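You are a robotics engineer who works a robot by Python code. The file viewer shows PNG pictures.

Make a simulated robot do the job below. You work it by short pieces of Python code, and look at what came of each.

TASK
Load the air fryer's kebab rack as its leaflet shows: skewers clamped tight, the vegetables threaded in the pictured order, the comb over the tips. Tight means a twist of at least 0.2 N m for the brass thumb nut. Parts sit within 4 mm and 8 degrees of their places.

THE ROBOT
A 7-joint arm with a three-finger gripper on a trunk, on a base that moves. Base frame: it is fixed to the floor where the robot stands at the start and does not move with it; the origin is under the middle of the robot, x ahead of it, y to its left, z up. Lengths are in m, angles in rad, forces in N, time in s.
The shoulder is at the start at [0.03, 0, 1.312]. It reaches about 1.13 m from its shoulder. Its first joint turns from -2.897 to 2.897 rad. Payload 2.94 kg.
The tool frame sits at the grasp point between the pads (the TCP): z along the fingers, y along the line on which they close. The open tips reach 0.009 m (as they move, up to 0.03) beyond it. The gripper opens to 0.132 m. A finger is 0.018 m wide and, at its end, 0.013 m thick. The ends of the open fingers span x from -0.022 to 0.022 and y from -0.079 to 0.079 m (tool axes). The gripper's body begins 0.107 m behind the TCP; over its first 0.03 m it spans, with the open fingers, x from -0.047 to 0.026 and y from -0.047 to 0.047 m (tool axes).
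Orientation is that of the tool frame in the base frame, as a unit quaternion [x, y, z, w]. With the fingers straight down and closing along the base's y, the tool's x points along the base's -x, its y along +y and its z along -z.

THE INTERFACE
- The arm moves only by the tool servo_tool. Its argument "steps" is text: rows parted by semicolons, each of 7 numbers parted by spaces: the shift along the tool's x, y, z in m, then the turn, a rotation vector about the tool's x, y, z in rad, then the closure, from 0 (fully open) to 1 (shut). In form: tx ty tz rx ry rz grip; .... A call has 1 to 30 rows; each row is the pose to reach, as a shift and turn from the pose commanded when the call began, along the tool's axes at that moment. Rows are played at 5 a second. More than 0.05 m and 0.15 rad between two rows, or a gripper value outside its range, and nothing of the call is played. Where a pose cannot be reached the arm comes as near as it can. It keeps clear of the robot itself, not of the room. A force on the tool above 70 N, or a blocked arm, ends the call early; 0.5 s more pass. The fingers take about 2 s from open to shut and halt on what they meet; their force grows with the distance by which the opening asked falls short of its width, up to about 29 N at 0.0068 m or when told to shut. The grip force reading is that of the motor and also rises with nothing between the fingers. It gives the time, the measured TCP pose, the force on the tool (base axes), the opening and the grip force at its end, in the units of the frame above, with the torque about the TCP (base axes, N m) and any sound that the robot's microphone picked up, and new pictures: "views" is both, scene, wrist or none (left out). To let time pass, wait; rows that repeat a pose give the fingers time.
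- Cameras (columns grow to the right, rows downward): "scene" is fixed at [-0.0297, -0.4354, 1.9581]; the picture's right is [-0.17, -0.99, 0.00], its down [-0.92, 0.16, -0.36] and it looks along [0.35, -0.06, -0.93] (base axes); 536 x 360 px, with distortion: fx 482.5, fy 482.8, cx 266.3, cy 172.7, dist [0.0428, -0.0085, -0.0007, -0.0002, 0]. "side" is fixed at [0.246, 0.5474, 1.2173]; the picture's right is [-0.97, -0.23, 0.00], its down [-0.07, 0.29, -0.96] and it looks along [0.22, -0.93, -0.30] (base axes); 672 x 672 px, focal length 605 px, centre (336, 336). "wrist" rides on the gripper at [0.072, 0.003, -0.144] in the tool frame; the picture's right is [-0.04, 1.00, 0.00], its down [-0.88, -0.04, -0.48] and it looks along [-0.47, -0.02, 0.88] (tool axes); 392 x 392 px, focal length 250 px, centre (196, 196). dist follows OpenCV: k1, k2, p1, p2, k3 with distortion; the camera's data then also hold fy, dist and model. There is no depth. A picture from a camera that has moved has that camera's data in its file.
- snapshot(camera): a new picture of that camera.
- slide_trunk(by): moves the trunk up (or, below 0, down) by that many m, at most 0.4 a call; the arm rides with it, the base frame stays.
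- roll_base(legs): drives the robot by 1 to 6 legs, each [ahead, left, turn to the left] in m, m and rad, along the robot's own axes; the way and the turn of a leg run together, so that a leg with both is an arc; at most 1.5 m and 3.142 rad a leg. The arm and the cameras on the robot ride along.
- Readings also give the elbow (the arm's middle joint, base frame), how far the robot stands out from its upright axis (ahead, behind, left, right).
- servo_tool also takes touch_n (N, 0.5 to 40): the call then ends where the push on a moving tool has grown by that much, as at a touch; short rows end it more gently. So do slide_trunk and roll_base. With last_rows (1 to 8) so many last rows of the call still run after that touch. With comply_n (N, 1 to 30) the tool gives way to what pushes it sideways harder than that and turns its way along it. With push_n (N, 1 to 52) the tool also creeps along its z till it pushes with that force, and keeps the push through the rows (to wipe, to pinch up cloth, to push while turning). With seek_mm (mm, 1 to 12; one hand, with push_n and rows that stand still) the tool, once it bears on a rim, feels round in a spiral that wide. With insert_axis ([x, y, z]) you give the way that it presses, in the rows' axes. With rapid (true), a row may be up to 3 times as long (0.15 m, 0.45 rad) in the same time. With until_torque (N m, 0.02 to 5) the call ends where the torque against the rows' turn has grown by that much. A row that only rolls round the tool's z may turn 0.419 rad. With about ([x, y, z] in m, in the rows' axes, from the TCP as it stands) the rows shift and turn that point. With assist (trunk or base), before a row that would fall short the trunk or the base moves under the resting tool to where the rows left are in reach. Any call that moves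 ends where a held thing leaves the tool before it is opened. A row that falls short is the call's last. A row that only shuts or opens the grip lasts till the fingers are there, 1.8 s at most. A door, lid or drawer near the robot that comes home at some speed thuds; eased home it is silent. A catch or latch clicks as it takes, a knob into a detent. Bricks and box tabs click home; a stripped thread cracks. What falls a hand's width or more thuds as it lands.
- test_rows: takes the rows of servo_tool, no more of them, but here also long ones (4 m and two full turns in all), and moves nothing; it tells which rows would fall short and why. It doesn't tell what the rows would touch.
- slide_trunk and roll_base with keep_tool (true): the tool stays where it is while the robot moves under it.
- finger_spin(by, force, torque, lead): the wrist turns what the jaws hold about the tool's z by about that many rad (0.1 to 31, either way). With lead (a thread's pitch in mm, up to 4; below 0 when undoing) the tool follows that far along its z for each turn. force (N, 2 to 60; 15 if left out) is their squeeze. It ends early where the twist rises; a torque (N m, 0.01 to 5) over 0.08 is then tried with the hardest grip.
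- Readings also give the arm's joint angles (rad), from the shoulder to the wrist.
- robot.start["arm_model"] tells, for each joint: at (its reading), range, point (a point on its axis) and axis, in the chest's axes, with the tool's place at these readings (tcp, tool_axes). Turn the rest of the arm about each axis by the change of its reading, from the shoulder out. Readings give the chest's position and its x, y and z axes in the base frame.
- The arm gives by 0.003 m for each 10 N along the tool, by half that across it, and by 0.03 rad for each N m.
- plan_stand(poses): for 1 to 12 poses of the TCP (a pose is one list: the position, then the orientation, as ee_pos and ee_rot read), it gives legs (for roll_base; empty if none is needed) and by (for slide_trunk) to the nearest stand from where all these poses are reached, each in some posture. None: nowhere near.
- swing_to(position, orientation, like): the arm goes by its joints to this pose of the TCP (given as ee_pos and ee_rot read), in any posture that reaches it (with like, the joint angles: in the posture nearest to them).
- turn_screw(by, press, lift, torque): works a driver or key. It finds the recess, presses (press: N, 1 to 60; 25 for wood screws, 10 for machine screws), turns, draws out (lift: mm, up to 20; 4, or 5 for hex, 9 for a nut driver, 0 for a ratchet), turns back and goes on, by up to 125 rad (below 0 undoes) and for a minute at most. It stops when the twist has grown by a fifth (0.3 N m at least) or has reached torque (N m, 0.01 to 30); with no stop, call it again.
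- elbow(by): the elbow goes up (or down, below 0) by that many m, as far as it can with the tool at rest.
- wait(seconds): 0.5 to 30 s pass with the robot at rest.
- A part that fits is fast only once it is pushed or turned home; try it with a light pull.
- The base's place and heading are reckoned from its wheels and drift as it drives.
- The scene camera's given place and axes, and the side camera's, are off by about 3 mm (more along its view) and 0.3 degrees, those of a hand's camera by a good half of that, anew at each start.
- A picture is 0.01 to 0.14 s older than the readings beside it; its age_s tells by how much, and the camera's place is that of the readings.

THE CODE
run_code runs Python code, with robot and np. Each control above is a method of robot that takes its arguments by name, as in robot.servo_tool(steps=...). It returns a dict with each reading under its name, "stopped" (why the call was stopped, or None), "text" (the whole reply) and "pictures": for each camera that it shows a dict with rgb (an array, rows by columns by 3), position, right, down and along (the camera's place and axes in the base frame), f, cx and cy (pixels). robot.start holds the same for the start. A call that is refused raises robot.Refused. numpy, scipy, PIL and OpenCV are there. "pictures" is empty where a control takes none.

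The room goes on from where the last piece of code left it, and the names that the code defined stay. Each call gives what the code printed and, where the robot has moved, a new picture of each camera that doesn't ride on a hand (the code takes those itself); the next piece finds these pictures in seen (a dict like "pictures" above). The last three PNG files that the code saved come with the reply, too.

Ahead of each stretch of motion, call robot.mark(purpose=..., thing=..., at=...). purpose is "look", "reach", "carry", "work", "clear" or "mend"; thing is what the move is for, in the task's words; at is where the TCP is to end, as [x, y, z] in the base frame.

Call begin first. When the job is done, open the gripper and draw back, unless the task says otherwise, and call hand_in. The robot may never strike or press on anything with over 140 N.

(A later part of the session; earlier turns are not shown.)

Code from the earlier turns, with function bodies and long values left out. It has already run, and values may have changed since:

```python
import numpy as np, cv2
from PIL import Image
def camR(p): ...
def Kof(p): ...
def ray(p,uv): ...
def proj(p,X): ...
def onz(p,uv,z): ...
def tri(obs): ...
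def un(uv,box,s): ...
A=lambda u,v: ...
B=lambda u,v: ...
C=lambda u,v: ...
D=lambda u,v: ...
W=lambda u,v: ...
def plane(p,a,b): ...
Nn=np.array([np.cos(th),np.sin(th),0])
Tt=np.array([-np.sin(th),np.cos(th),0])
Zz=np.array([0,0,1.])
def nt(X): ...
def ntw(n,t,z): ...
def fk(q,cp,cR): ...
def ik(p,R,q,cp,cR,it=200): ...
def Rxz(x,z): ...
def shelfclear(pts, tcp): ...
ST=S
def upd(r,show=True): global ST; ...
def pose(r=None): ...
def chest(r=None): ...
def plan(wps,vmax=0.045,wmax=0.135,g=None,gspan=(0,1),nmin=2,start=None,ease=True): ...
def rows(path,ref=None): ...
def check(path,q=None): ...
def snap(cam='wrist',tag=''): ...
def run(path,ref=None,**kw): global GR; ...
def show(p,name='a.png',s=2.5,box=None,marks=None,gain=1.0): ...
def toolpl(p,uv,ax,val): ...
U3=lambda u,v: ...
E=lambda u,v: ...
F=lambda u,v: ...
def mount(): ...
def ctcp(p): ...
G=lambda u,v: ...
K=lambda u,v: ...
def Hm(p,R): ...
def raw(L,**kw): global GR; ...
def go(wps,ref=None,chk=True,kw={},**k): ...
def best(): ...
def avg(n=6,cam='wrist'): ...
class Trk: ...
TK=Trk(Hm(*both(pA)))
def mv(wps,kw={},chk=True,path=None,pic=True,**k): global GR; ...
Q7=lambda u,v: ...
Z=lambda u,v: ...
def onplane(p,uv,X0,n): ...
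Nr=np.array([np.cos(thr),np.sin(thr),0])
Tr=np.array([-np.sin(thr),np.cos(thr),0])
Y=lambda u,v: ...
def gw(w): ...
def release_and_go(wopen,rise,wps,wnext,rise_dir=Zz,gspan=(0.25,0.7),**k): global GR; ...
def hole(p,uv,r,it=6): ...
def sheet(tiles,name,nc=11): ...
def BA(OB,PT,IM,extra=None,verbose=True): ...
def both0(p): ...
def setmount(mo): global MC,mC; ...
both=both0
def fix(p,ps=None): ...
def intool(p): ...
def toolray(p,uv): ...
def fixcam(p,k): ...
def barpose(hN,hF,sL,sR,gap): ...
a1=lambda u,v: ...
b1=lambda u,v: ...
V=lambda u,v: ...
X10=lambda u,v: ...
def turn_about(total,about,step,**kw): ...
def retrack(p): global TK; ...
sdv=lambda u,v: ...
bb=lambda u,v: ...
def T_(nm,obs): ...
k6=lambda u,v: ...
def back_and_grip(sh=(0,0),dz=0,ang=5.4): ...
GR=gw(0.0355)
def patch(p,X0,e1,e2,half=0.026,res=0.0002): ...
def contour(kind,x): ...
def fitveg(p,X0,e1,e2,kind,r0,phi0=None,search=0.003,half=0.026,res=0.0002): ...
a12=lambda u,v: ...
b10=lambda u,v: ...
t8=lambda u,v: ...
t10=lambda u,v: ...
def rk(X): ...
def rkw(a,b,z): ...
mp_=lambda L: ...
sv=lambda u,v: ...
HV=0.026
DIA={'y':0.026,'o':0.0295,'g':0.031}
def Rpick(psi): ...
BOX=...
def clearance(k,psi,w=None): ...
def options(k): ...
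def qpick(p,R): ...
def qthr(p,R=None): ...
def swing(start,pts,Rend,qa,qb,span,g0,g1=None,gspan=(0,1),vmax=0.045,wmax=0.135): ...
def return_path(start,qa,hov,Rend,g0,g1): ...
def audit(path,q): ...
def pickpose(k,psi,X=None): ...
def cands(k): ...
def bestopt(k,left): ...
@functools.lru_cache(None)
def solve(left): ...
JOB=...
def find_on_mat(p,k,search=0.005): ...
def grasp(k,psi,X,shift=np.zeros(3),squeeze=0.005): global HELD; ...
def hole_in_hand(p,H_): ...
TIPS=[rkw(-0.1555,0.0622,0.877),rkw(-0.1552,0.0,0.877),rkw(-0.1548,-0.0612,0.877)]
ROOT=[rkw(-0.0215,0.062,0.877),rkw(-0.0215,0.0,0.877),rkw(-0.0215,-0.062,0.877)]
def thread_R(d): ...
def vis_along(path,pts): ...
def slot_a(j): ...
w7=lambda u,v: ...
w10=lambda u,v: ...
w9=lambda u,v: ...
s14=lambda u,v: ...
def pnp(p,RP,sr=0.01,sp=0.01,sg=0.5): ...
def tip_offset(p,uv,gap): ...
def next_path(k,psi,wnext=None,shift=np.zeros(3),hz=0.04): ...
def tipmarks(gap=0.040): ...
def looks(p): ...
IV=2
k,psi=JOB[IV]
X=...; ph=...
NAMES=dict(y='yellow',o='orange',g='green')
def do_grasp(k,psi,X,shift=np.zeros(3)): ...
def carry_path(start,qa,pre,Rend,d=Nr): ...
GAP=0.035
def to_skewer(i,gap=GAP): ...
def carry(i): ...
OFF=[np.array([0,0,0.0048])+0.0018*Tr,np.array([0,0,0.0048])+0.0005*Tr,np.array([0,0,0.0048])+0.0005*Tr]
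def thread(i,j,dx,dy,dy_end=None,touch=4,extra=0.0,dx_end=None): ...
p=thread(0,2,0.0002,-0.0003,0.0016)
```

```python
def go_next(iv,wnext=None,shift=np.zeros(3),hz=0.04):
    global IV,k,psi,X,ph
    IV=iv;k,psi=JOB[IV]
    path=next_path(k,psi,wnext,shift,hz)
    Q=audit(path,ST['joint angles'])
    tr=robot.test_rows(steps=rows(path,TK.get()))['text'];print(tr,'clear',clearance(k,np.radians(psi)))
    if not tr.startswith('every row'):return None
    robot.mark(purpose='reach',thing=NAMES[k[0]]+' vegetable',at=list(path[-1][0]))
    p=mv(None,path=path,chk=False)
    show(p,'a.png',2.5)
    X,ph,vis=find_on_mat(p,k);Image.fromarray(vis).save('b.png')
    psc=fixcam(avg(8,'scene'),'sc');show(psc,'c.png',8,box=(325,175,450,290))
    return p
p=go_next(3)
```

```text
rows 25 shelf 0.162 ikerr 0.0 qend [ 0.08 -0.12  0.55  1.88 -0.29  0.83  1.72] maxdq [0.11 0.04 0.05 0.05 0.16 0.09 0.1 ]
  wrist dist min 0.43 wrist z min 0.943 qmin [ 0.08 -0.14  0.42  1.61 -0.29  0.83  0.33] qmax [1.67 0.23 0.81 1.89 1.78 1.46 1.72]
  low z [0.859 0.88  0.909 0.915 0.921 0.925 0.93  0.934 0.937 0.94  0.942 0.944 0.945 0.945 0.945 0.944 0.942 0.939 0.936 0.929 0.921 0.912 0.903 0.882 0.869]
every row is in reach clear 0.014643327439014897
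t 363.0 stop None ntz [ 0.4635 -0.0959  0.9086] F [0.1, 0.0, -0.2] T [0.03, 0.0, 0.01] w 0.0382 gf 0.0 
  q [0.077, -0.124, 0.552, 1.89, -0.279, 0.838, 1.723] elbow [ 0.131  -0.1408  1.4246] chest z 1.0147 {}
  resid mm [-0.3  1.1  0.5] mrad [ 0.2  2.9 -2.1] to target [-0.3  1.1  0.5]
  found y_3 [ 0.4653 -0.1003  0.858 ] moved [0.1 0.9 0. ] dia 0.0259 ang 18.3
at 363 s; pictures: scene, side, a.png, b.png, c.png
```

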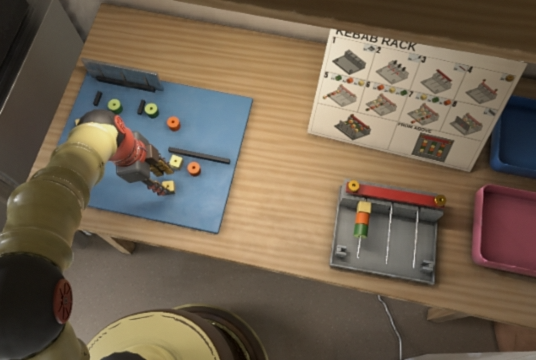

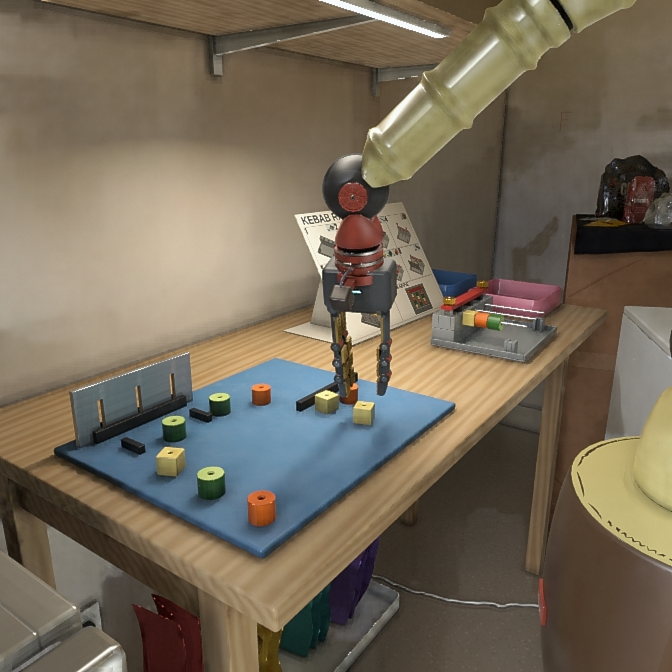

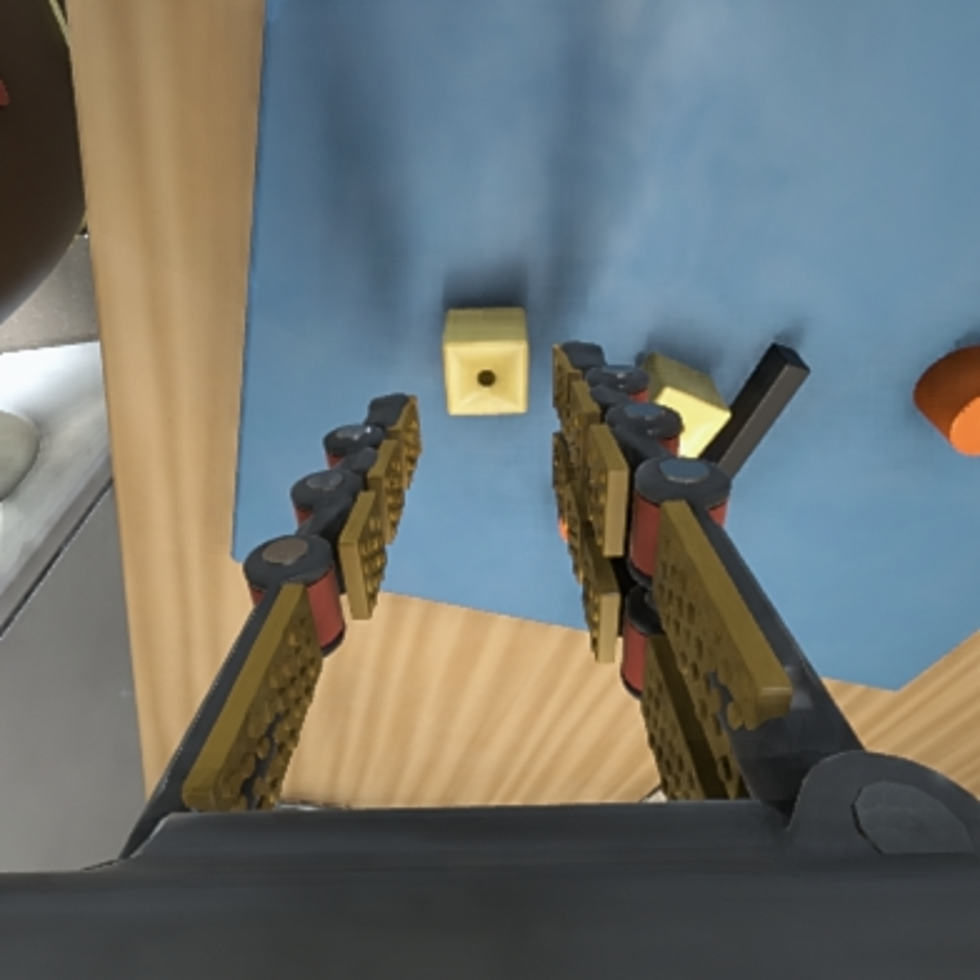

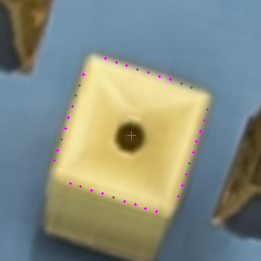

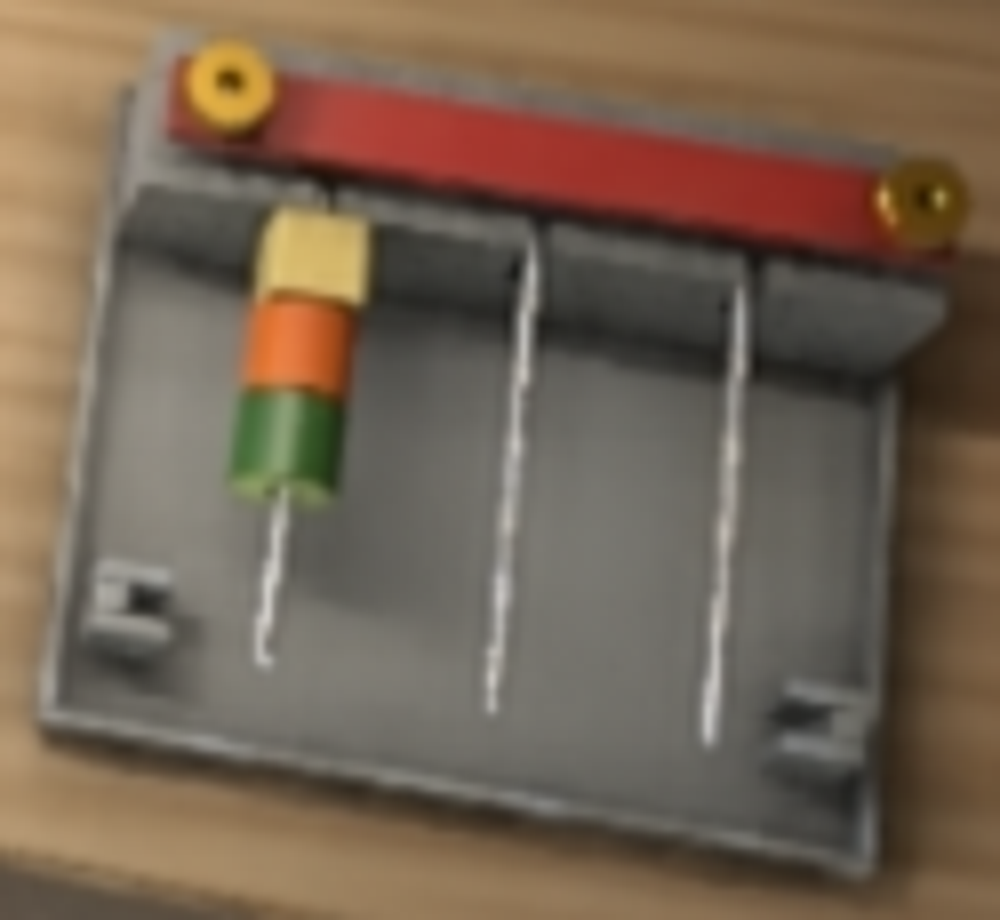

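```python
psi=90+np.degrees(ph)+0.3
p=do_grasp(k,psi,X)
```

```text
t 365.6 stop None ntz [ 0.4649 -0.0968  0.8693] F [1.2, 1.0, 1.2] T [0.04, -0.02, 0.01] w 0.0262 gf 18.6 
  q [0.079, -0.086, 0.6, 1.892, -0.311, 0.749, 1.772] elbow [ 0.1502 -0.1371  1.4128] chest z 1.0147 {}
  resid mm [ 0.8 -0.2  0.7] mrad [-0.3  0.4 -3.3] to target [ 0.8 -0.2  0.7]
  in hand: top centre [-0.001   0.0003  0.0115] axis [0.2079 0.0002 0.9782] dia 0.0255 ph -0.009
fit [-0.001   0.0003  0.0115] hole [-0.0008  0.0002  0.0114]
at 366 s; pictures: scene, side, b.png, a.png
```

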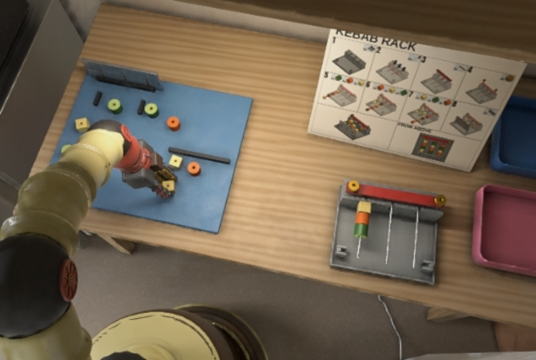

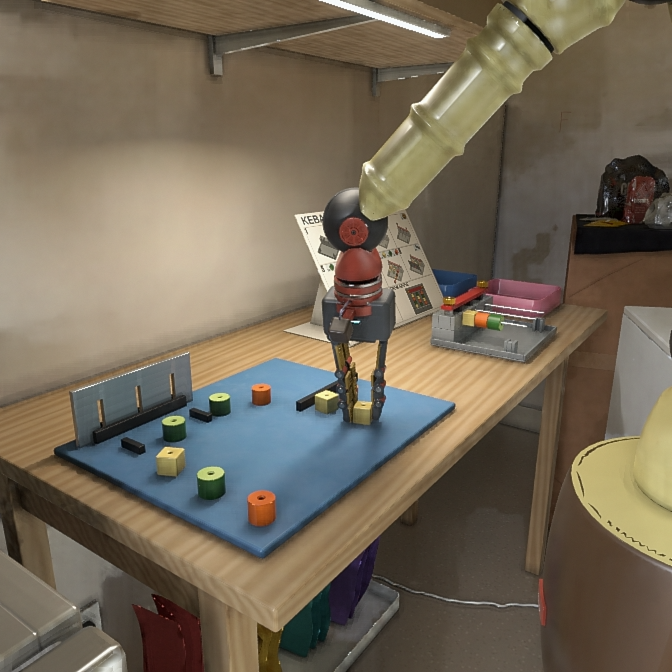

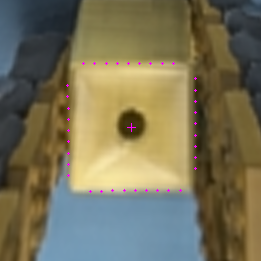

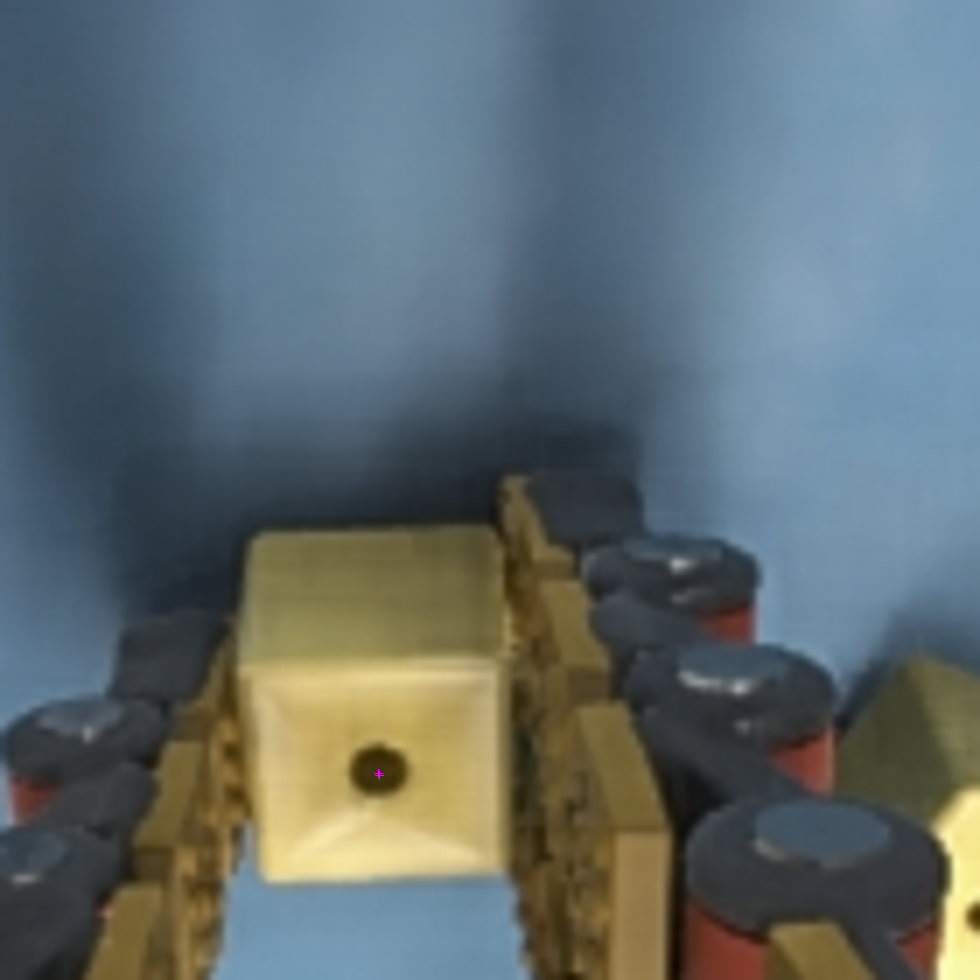

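```python
OFF[0]=np.array([0,0,0.005])+0.0005*Tr
p=carry(0)
```

```text
rows 27 shelf 0.162 ikerr 0.0 qend [1.9  0.19 0.81 1.84 1.52 1.37 0.31] maxdq [0.12 0.09 0.05 0.09 0.13 0.11 0.1 ]
  wrist dist min 0.382 wrist z min 0.941 qmin [ 0.09 -0.1   0.41  1.63 -0.29  0.79  0.31] qmax [1.93 0.19 0.81 1.97 1.52 1.45 1.74]
  low z [0.852 0.882 0.895 0.907 0.918 0.927 0.932 0.936 0.938 0.939 0.938 0.937 0.936 0.934 0.931 0.928 0.925 0.921 0.918 0.914 0.909 0.905 0.897 0.869 0.858 0.858
 0.858]
every row is in reach
t 371.9 stop None ntz [ 0.3065 -0.5763  0.8846] F [0.0, 0.4, -0.1] T [0.06, 0.02, -0.04] w 0.0262 gf 18.7 
  q [1.902, 0.169, 0.819, 1.854, 1.525, 1.363, 0.304] elbow [ 0.0387 -0.4164  1.3251] chest z 1.0142 {}
  resid mm [-0.4 -1.7 -1.5] mrad [-1.6  1.8  0.5] to target [-0.4 -1.7 -1.5]
tk [-0.1905  0.0625  0.8817] axis [ 1.     -0.0013  0.0002]
meas [-0.1909  0.0611  0.8804] axis [ 1.     -0.001  -0.0018]
[array([442.1, 860.4]), array([442.4, 474.6]), array([442.6, 264.9]), array([442.7, 110.4])]
at 372 s; pictures: scene, side, a.png, b.png
```

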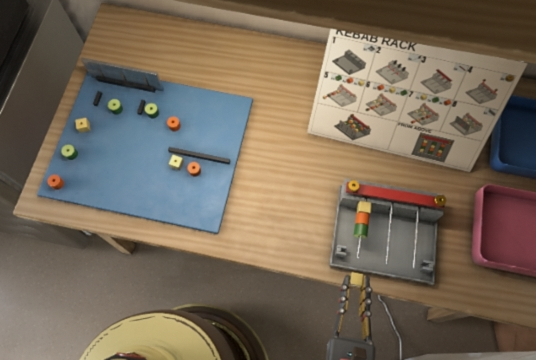

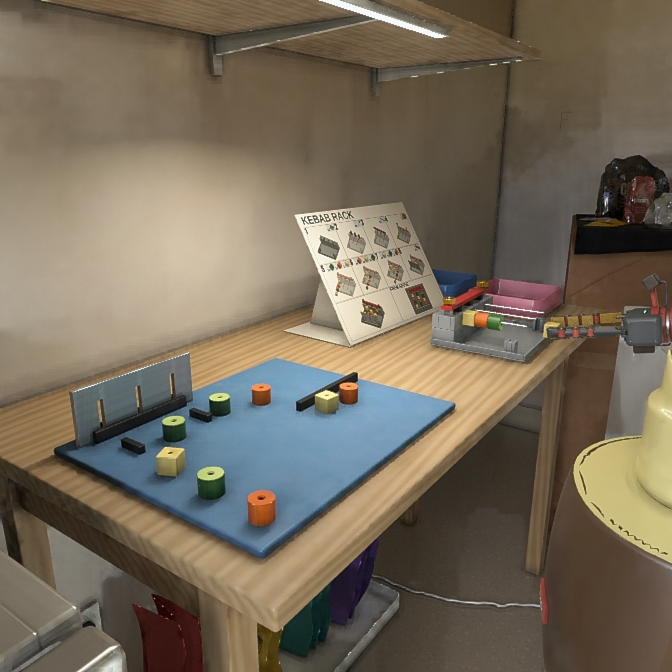

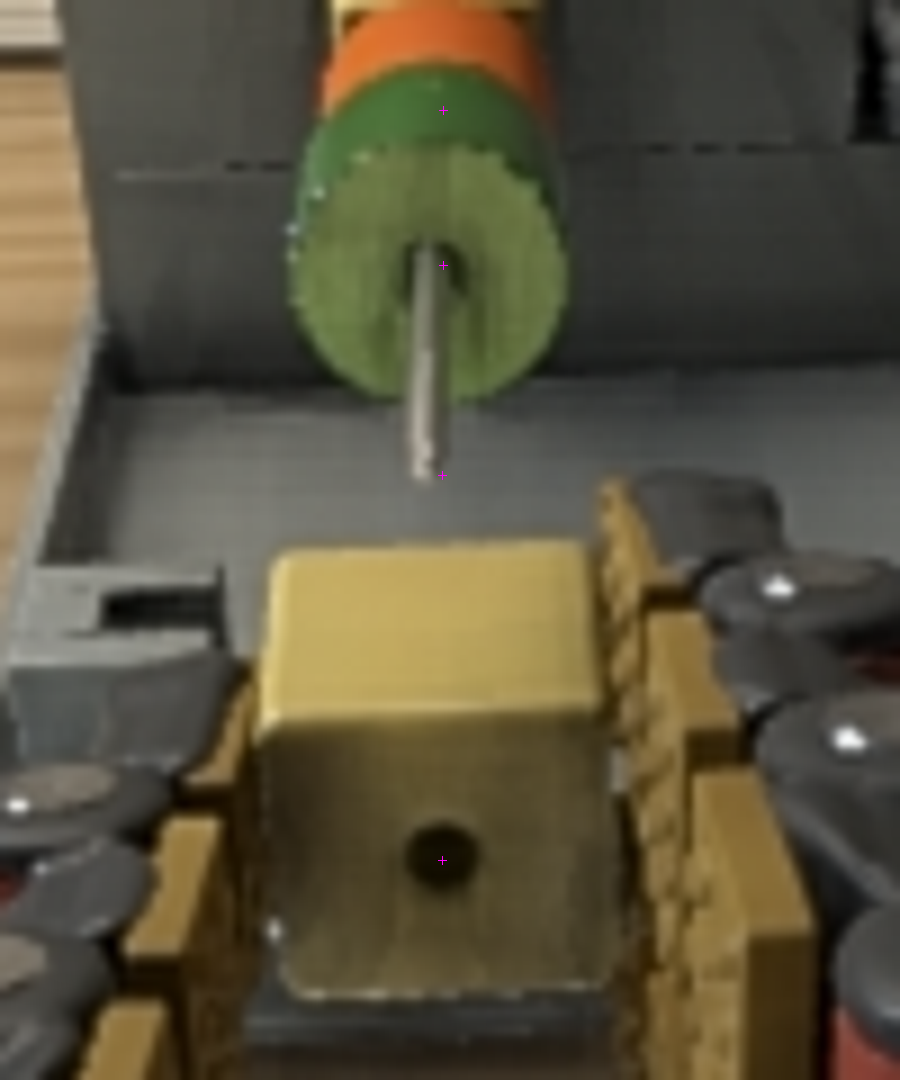

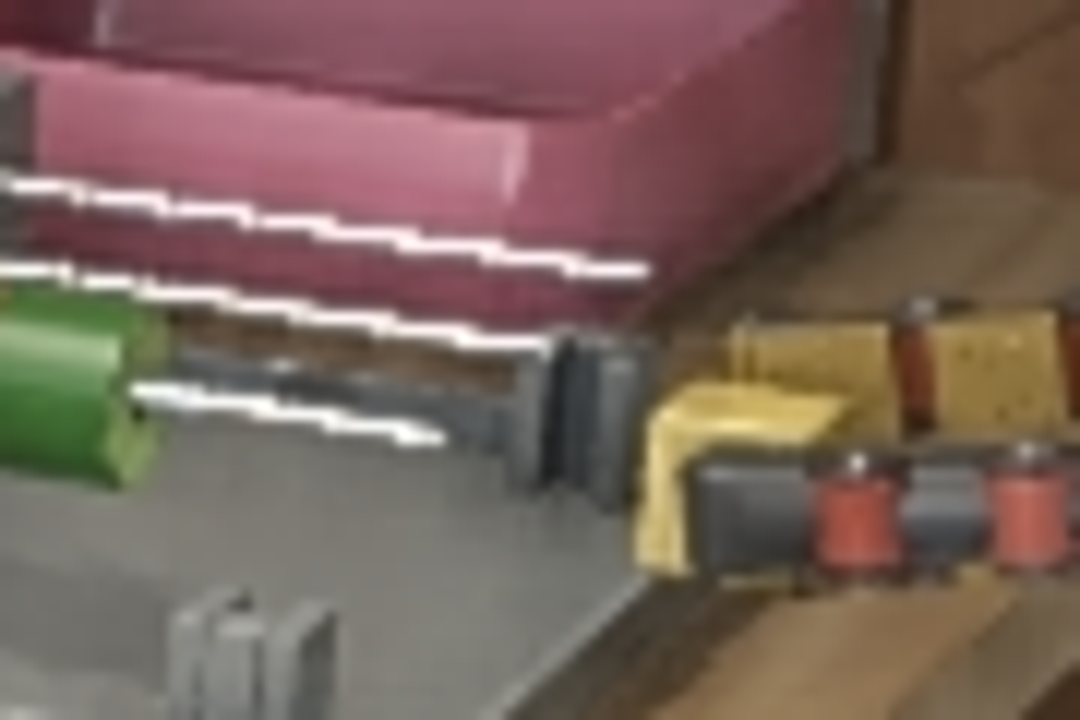

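```python
p=thread(0,3,0.0004,-0.0016,-0.0015)
looks(p)
```

```text
t 376.1 stop None ntz [ 0.393  -0.5712  0.8862] F [0.5, 0.5, 0.0] T [-0.03, 0.01, 0.0] w 0.0262 gf 19.0 
  q [1.693, 0.176, 0.817, 1.833, 1.721, 1.3, 0.314] elbow [ 0.0919 -0.4121  1.3247] chest z 1.0145 {}
  resid mm [-0.   1.2  0.1] mrad [-2.5  3.5  1.4] to target [-0.   1.2  0.1]
  rows 11 centre tk [-0.1167  0.064   0.8821] meas [-0.1167  0.0651  0.8821] slot -0.1162
at 376 s; pictures: scene, side, a.png, b.png, c.png
```

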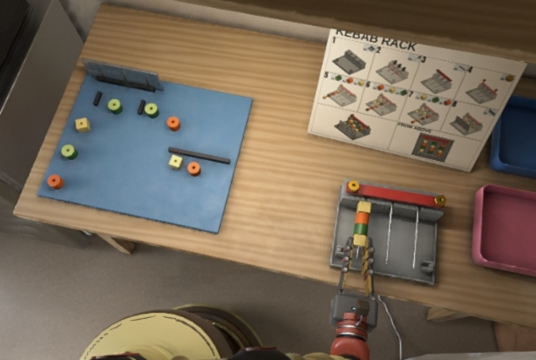

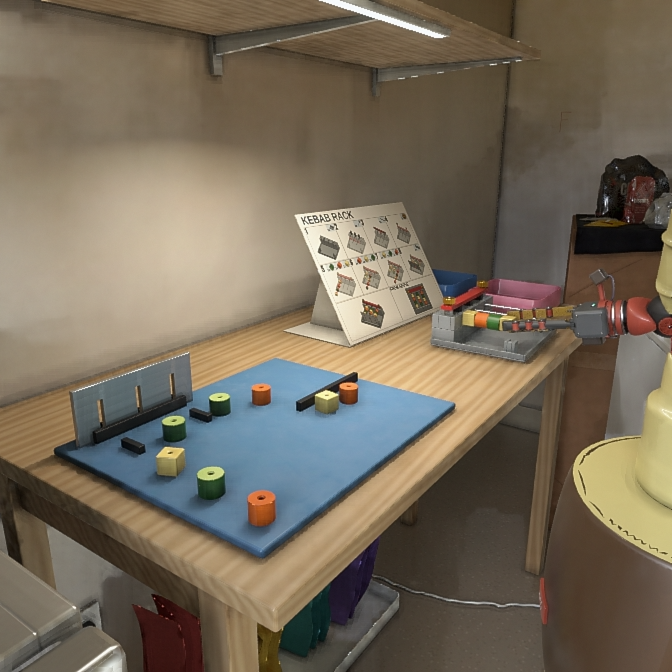

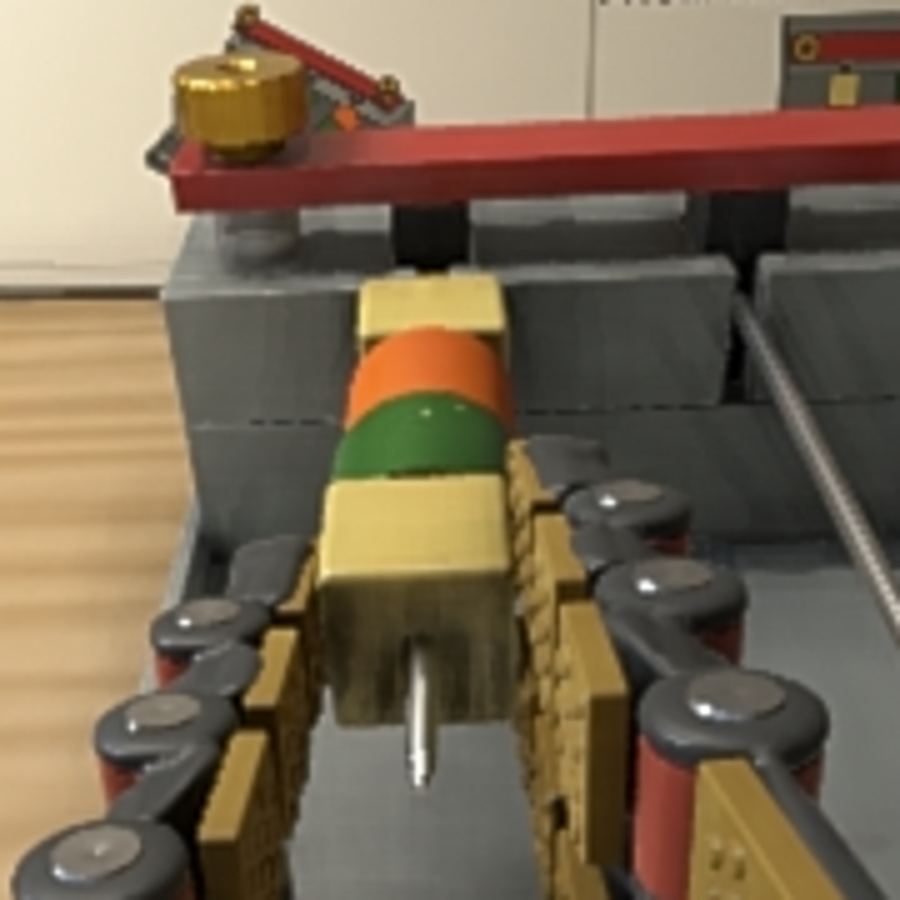

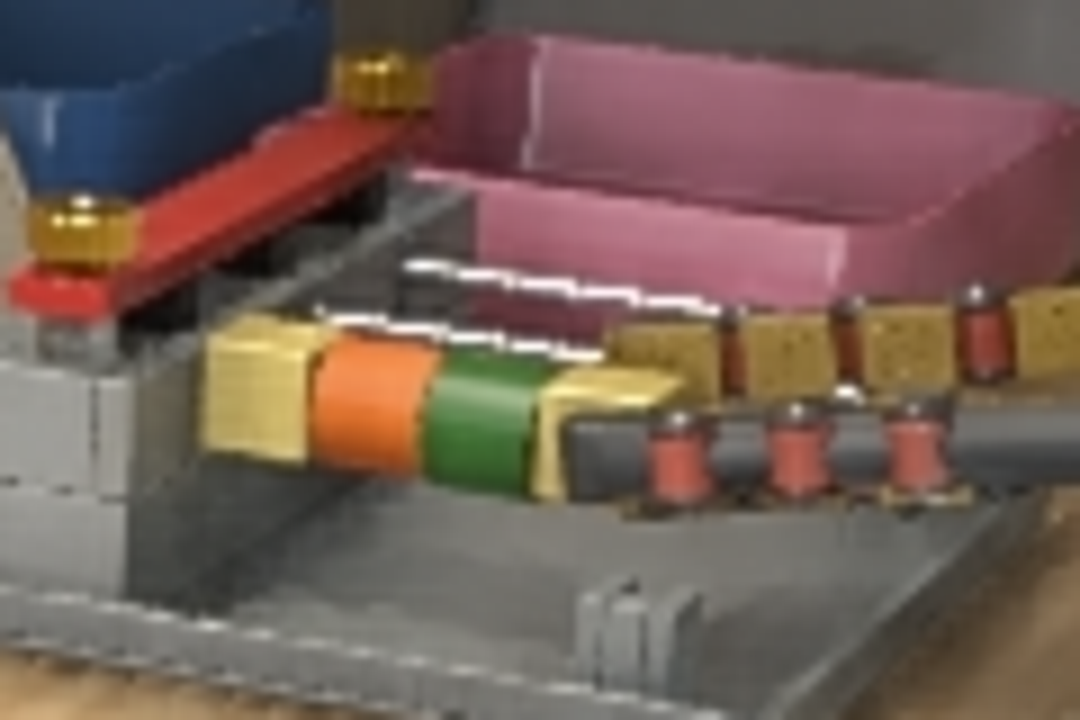

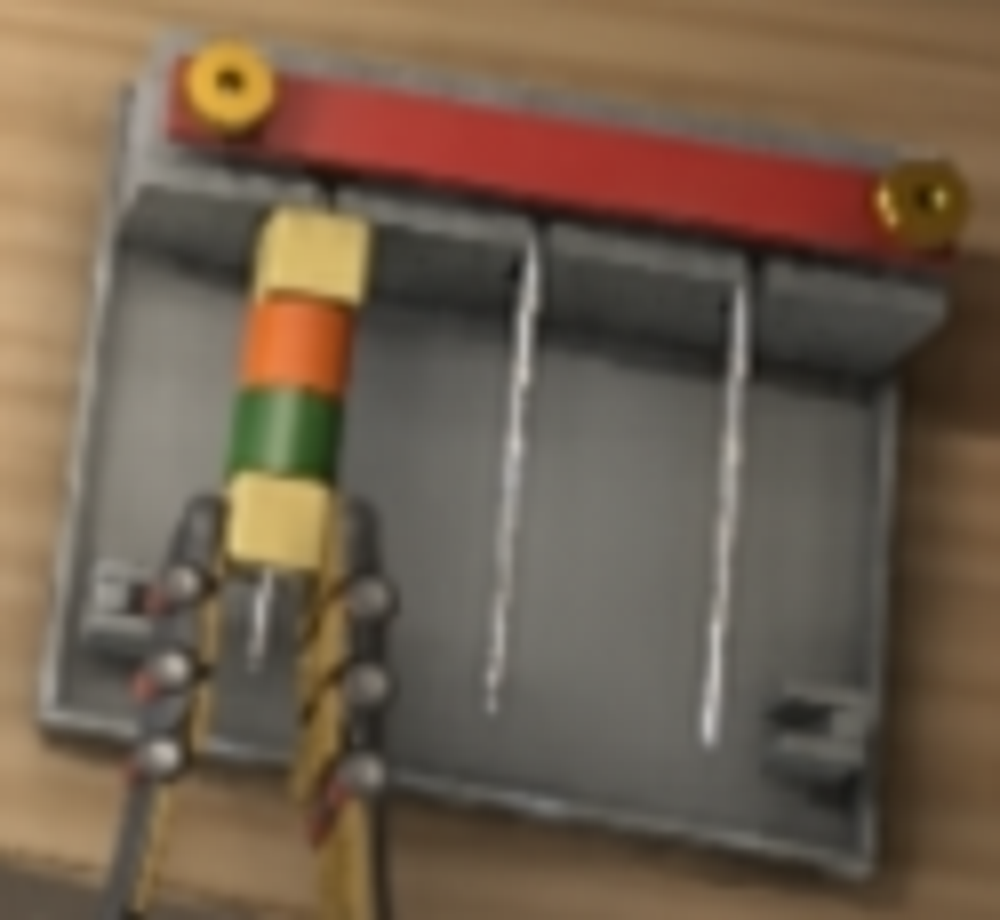

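```python
def next_path(k,psi,wnext=None,shift=np.zeros(3),hz=0.04,pre=None):
    tp,R=TK.get();g0=gw(ST['width']+0.010);head=[]
    if pre is not None: tp=tp+pre;head=[(tp,R,GR)]
    pp,Rp=pickpose(k,np.radians(psi));hov=pp+shift+[0,0,hz]
    wn=wnext or DIA[k[0]]+0.012
    return head+[(tp,R,g0)]+return_path((tp,R),np.array(ST['joint angles']),hov,Rp,g0,gw(wn))
def go_next(iv,wnext=None,shift=np.zeros(3),hz=0.04,pre=None,dry=False):
    global IV,k,psi,X,ph
    IV=iv;k,psi=JOB[IV]
    path=next_path(k,psi,wnext,shift,hz,pre)
    Q=audit(path,ST['joint angles'])
    if len(path)>30:print('too long');return path
    tr=robot.test_rows(steps=rows(path,TK.get()))['text'];print(tr,'clear',clearance(k,np.radians(psi)))
    if dry or not tr.startswith('every row'):return path
    robot.mark(purpose='reach',thing=NAMES[k[0]]+' vegetable',at=list(path[-1][0]))
    p=mv(None,path=path,chk=False)
    show(p,'a.png',2.5)
    X,ph,vis=find_on_mat(p,k);Image.fromarray(vis).save('b.png')
    psc=fixcam(avg(8,'scene'),'sc');show(psc,'c.png',8,box=(325,175,450,290))
    return p
path=go_next(4,pre=-0.0022*Tr,dry=True)
for (p_,R_,g_) in path: print(nt(p_).round(3),(R_[:,2]@np.array([Nn,Tt,Zz]).T).round(2),round(g_,3))
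print(BOX)
```

```text
rows 25 shelf 0.109 ikerr 0.0 qend [ 0.04  0.53  0.31  1.22 -0.17  1.22  2.32] maxdq [0.11 0.04 0.05 0.06 0.14 0.09 0.11]
  wrist dist min 0.425 wrist z min 0.941 qmin [ 0.04  0.12  0.25  1.18 -0.17  1.22  0.32] qmax [1.73 0.53 0.81 1.85 1.72 1.51 2.32]
  low z [0.858 0.858 0.879 0.909 0.915 0.921 0.926 0.93  0.933 0.936 0.938 0.94  0.941 0.942 0.942 0.941 0.94  0.939 0.936 0.933 0.927 0.916 0.905 0.882 0.869]
every row is in reach clear 0.014585091598207232
[ 0.393 -0.575  0.885] [ 0.98  0.02 -0.21] 0.841
[ 0.393 -0.575  0.885] [ 0.98  0.02 -0.21] 0.726
[ 0.387 -0.575  0.907] [ 0.98  0.02 -0.21] 0.726
[ 0.381 -0.575  0.937] [ 0.97  0.07 -0.22] 0.726
[ 0.384 -0.57   0.946] [ 0.95  0.2  -0.24] 0.726
[ 0.392 -0.559  0.953] [ 0.91  0.33 -0.27] 0.726
[ 0.403 -0.542  0.961] [ 0.84  0.44 -0.31] 0.726
[ 0.418 -0.521  0.967] [ 0.77  0.54 -0.34] 0.726
[ 0.435 -0.495  0.973] [ 0.67  0.63 -0.38] 0.726
[ 0.455 -0.465  0.977] [ 0.57  0.7  -0.43] 0.72
[ 0.476 -0.433  0.982] [ 0.46  0.75 -0.48] 0.715
[ 0.498 -0.398  0.985] [ 0.34  0.78 -0.53] 0.709
[ 0.519 -0.364  0.987] [ 0.21  0.78 -0.59] 0.703
[ 0.539 -0.329  0.989] [ 0.09  0.76 -0.64] 0.698
[ 0.556 -0.296  0.99 ] [-0.02  0.71 -0.7 ] 0.692
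[ 0.571 -0.266  0.99 ] [-0.12  0.64 -0.76] 0.687
[ 0.588 -0.233  0.988] [-0.2   0.55 -0.81] 0.681
[ 0.605 -0.199  0.985] [-0.25  0.44 -0.86] 0.676
[ 0.622 -0.163  0.98 ] [-0.29  0.32 -0.9 ] 0.675
[ 0.638 -0.127  0.973] [-0.28  0.19 -0.94] 0.675
[ 0.65  -0.092  0.965] [-0.25  0.07 -0.96] 0.675
[ 0.659 -0.059  0.956] [-0.2  -0.05 -0.98] 0.675
[ 0.663 -0.03   0.944] [-0.11 -0.15 -0.98] 0.675
[ 0.663 -0.007  0.921] [-0.07 -0.2  -0.98] 0.675
[0.663 0.002 0.909] [-0.07 -0.2  -0.98] 0.675
[(0.56, 0.57, -0.232, -0.071, 0.847), (0.65, 0.69, 0.147, 0.156, 0.842), (0.649, 0.689, 0.027, 0.036, 0.842), (0.7228, 0.745, 0.01, 0.171, 0.848), (0.729, 0.74, -0.01, 0.191, 0.912)]
at 376 s; pictures: scene, side
```

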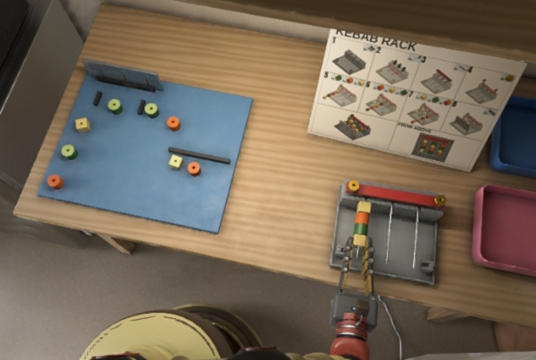

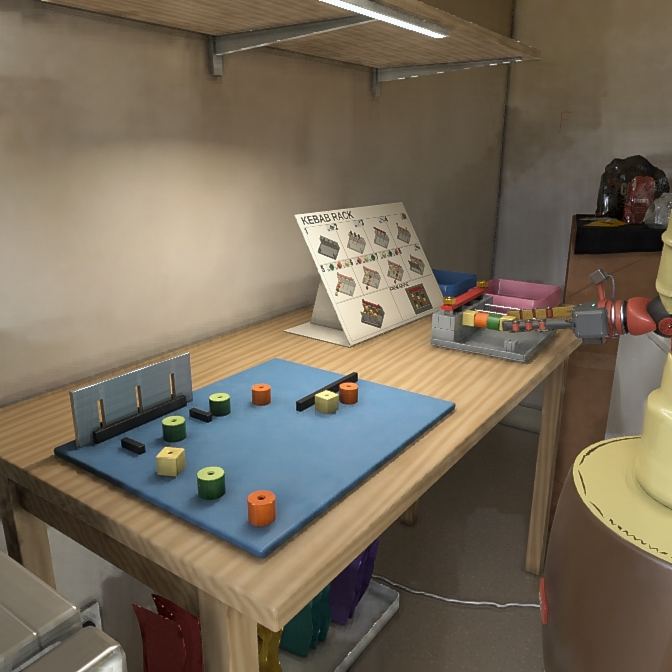

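```python
p=go_next(4,pre=-0.0022*Tr)
```

```text
rows 25 shelf 0.109 ikerr 0.0 qend [ 0.04  0.53  0.31  1.22 -0.17  1.22  2.32] maxdq [0.11 0.04 0.05 0.06 0.14 0.09 0.11]
  wrist dist min 0.425 wrist z min 0.941 qmin [ 0.04  0.12  0.25  1.18 -0.17  1.22  0.32] qmax [1.73 0.53 0.81 1.85 1.72 1.51 2.32]
  low z [0.858 0.858 0.879 0.909 0.915 0.921 0.926 0.93  0.933 0.936 0.938 0.94  0.941 0.942 0.942 0.941 0.94  0.939 0.936 0.933 0.927 0.916 0.905 0.882 0.869]
every row is in reach clear 0.014585091598207232
t 382.7 stop None ntz [0.6651 0.001  0.9088] F [0.5, -1.1, 0.7] T [0.0, 0.0, 0.04] w 0.0422 gf 0.1 
  q [0.042, 0.511, 0.316, 1.232, -0.176, 1.215, 2.318] elbow [ 0.3128 -0.0719  1.3316] chest z 1.0143 {}
  resid mm [ 1.8 -1.2 -0.8] mrad [-2.8 -1.7  3.1] to target [ 1.8 -1.2 -0.8]
  found g_3 [0.6625 0.0003 0.858 ] moved [1.3 2.4 0. ] dia 0.0307 ang
at 383 s; pictures: scene, side, a.png, b.png, c.png
```

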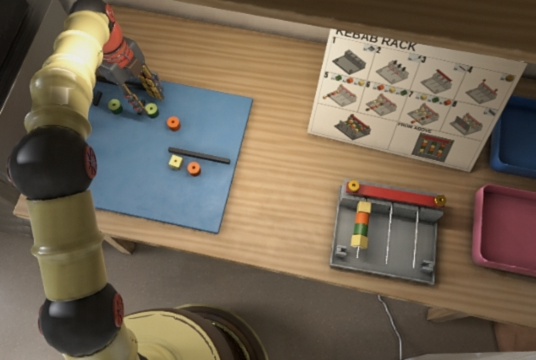

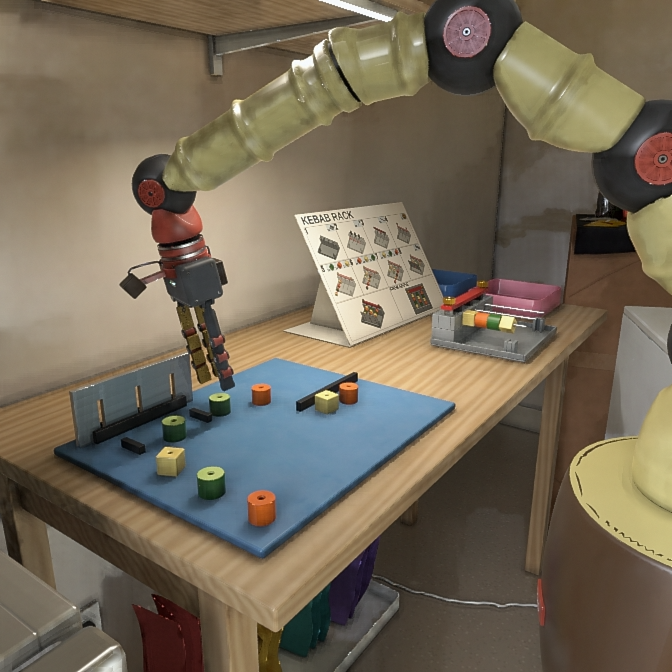

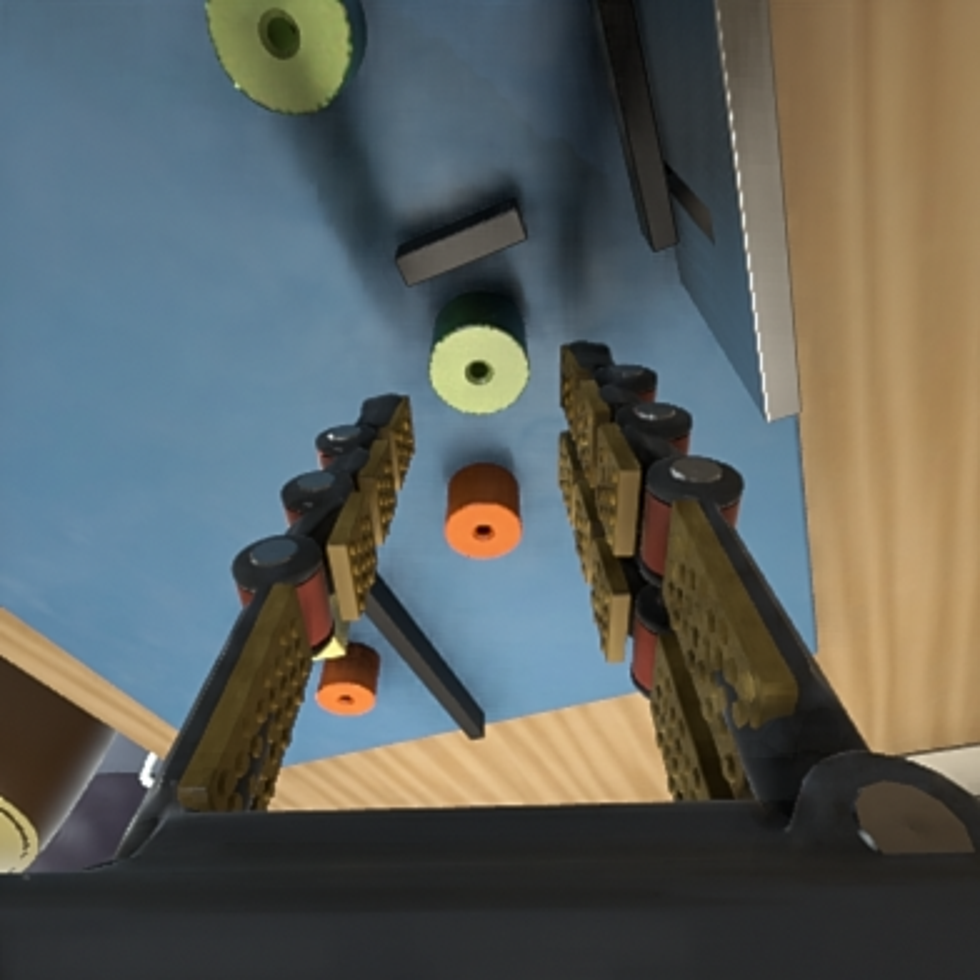

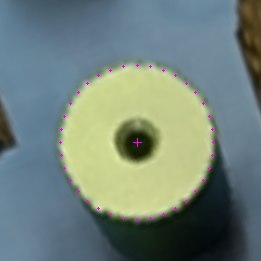

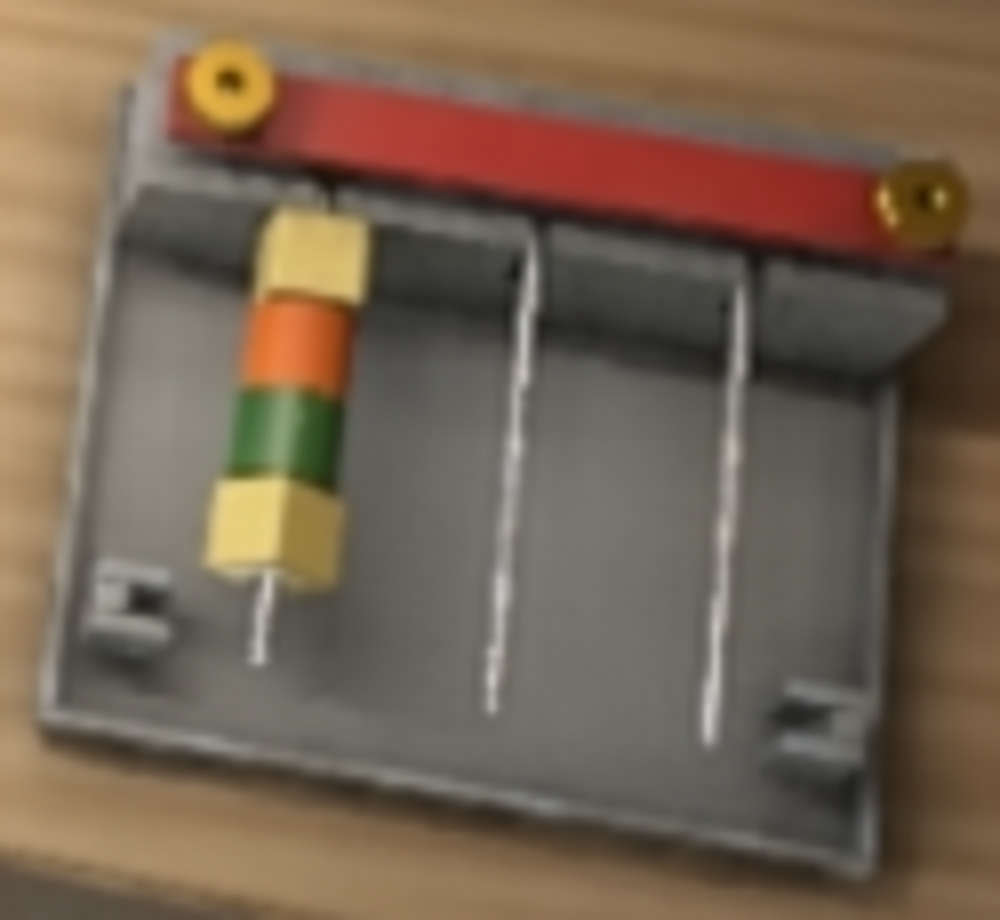

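```python
p=do_grasp(k,psi,X)
psd=fixcam(avg(8,'side'),'sd');show(psd,'c.png',9,box=(440,275,560,355))
```

```text
t 385.3 stop None ntz [0.6652 0.0034 0.8683] F [0.4, 0.5, 0.8] T [0.01, -0.02, -0.01] w 0.0303 gf 16.6 
  q [0.037, 0.543, 0.342, 1.236, -0.182, 1.157, 2.335] elbow [ 0.3261 -0.0674  1.3197] chest z 1.0143 {}
  resid mm [ 1.  -1.3  0.4] mrad [-5.4  2.1  2.6] to target [ 1.  -1.3  0.4]
  in hand: top centre [-0.0022  0.0004  0.0115] axis [ 0.2108 -0.      0.9775] dia 0.0302 ph 0.039
fit [-0.0022  0.0004  0.0115] hole [-0.0034  0.0003  0.0118]
at 385 s; pictures: scene, side, b.png, a.png, c.png
```

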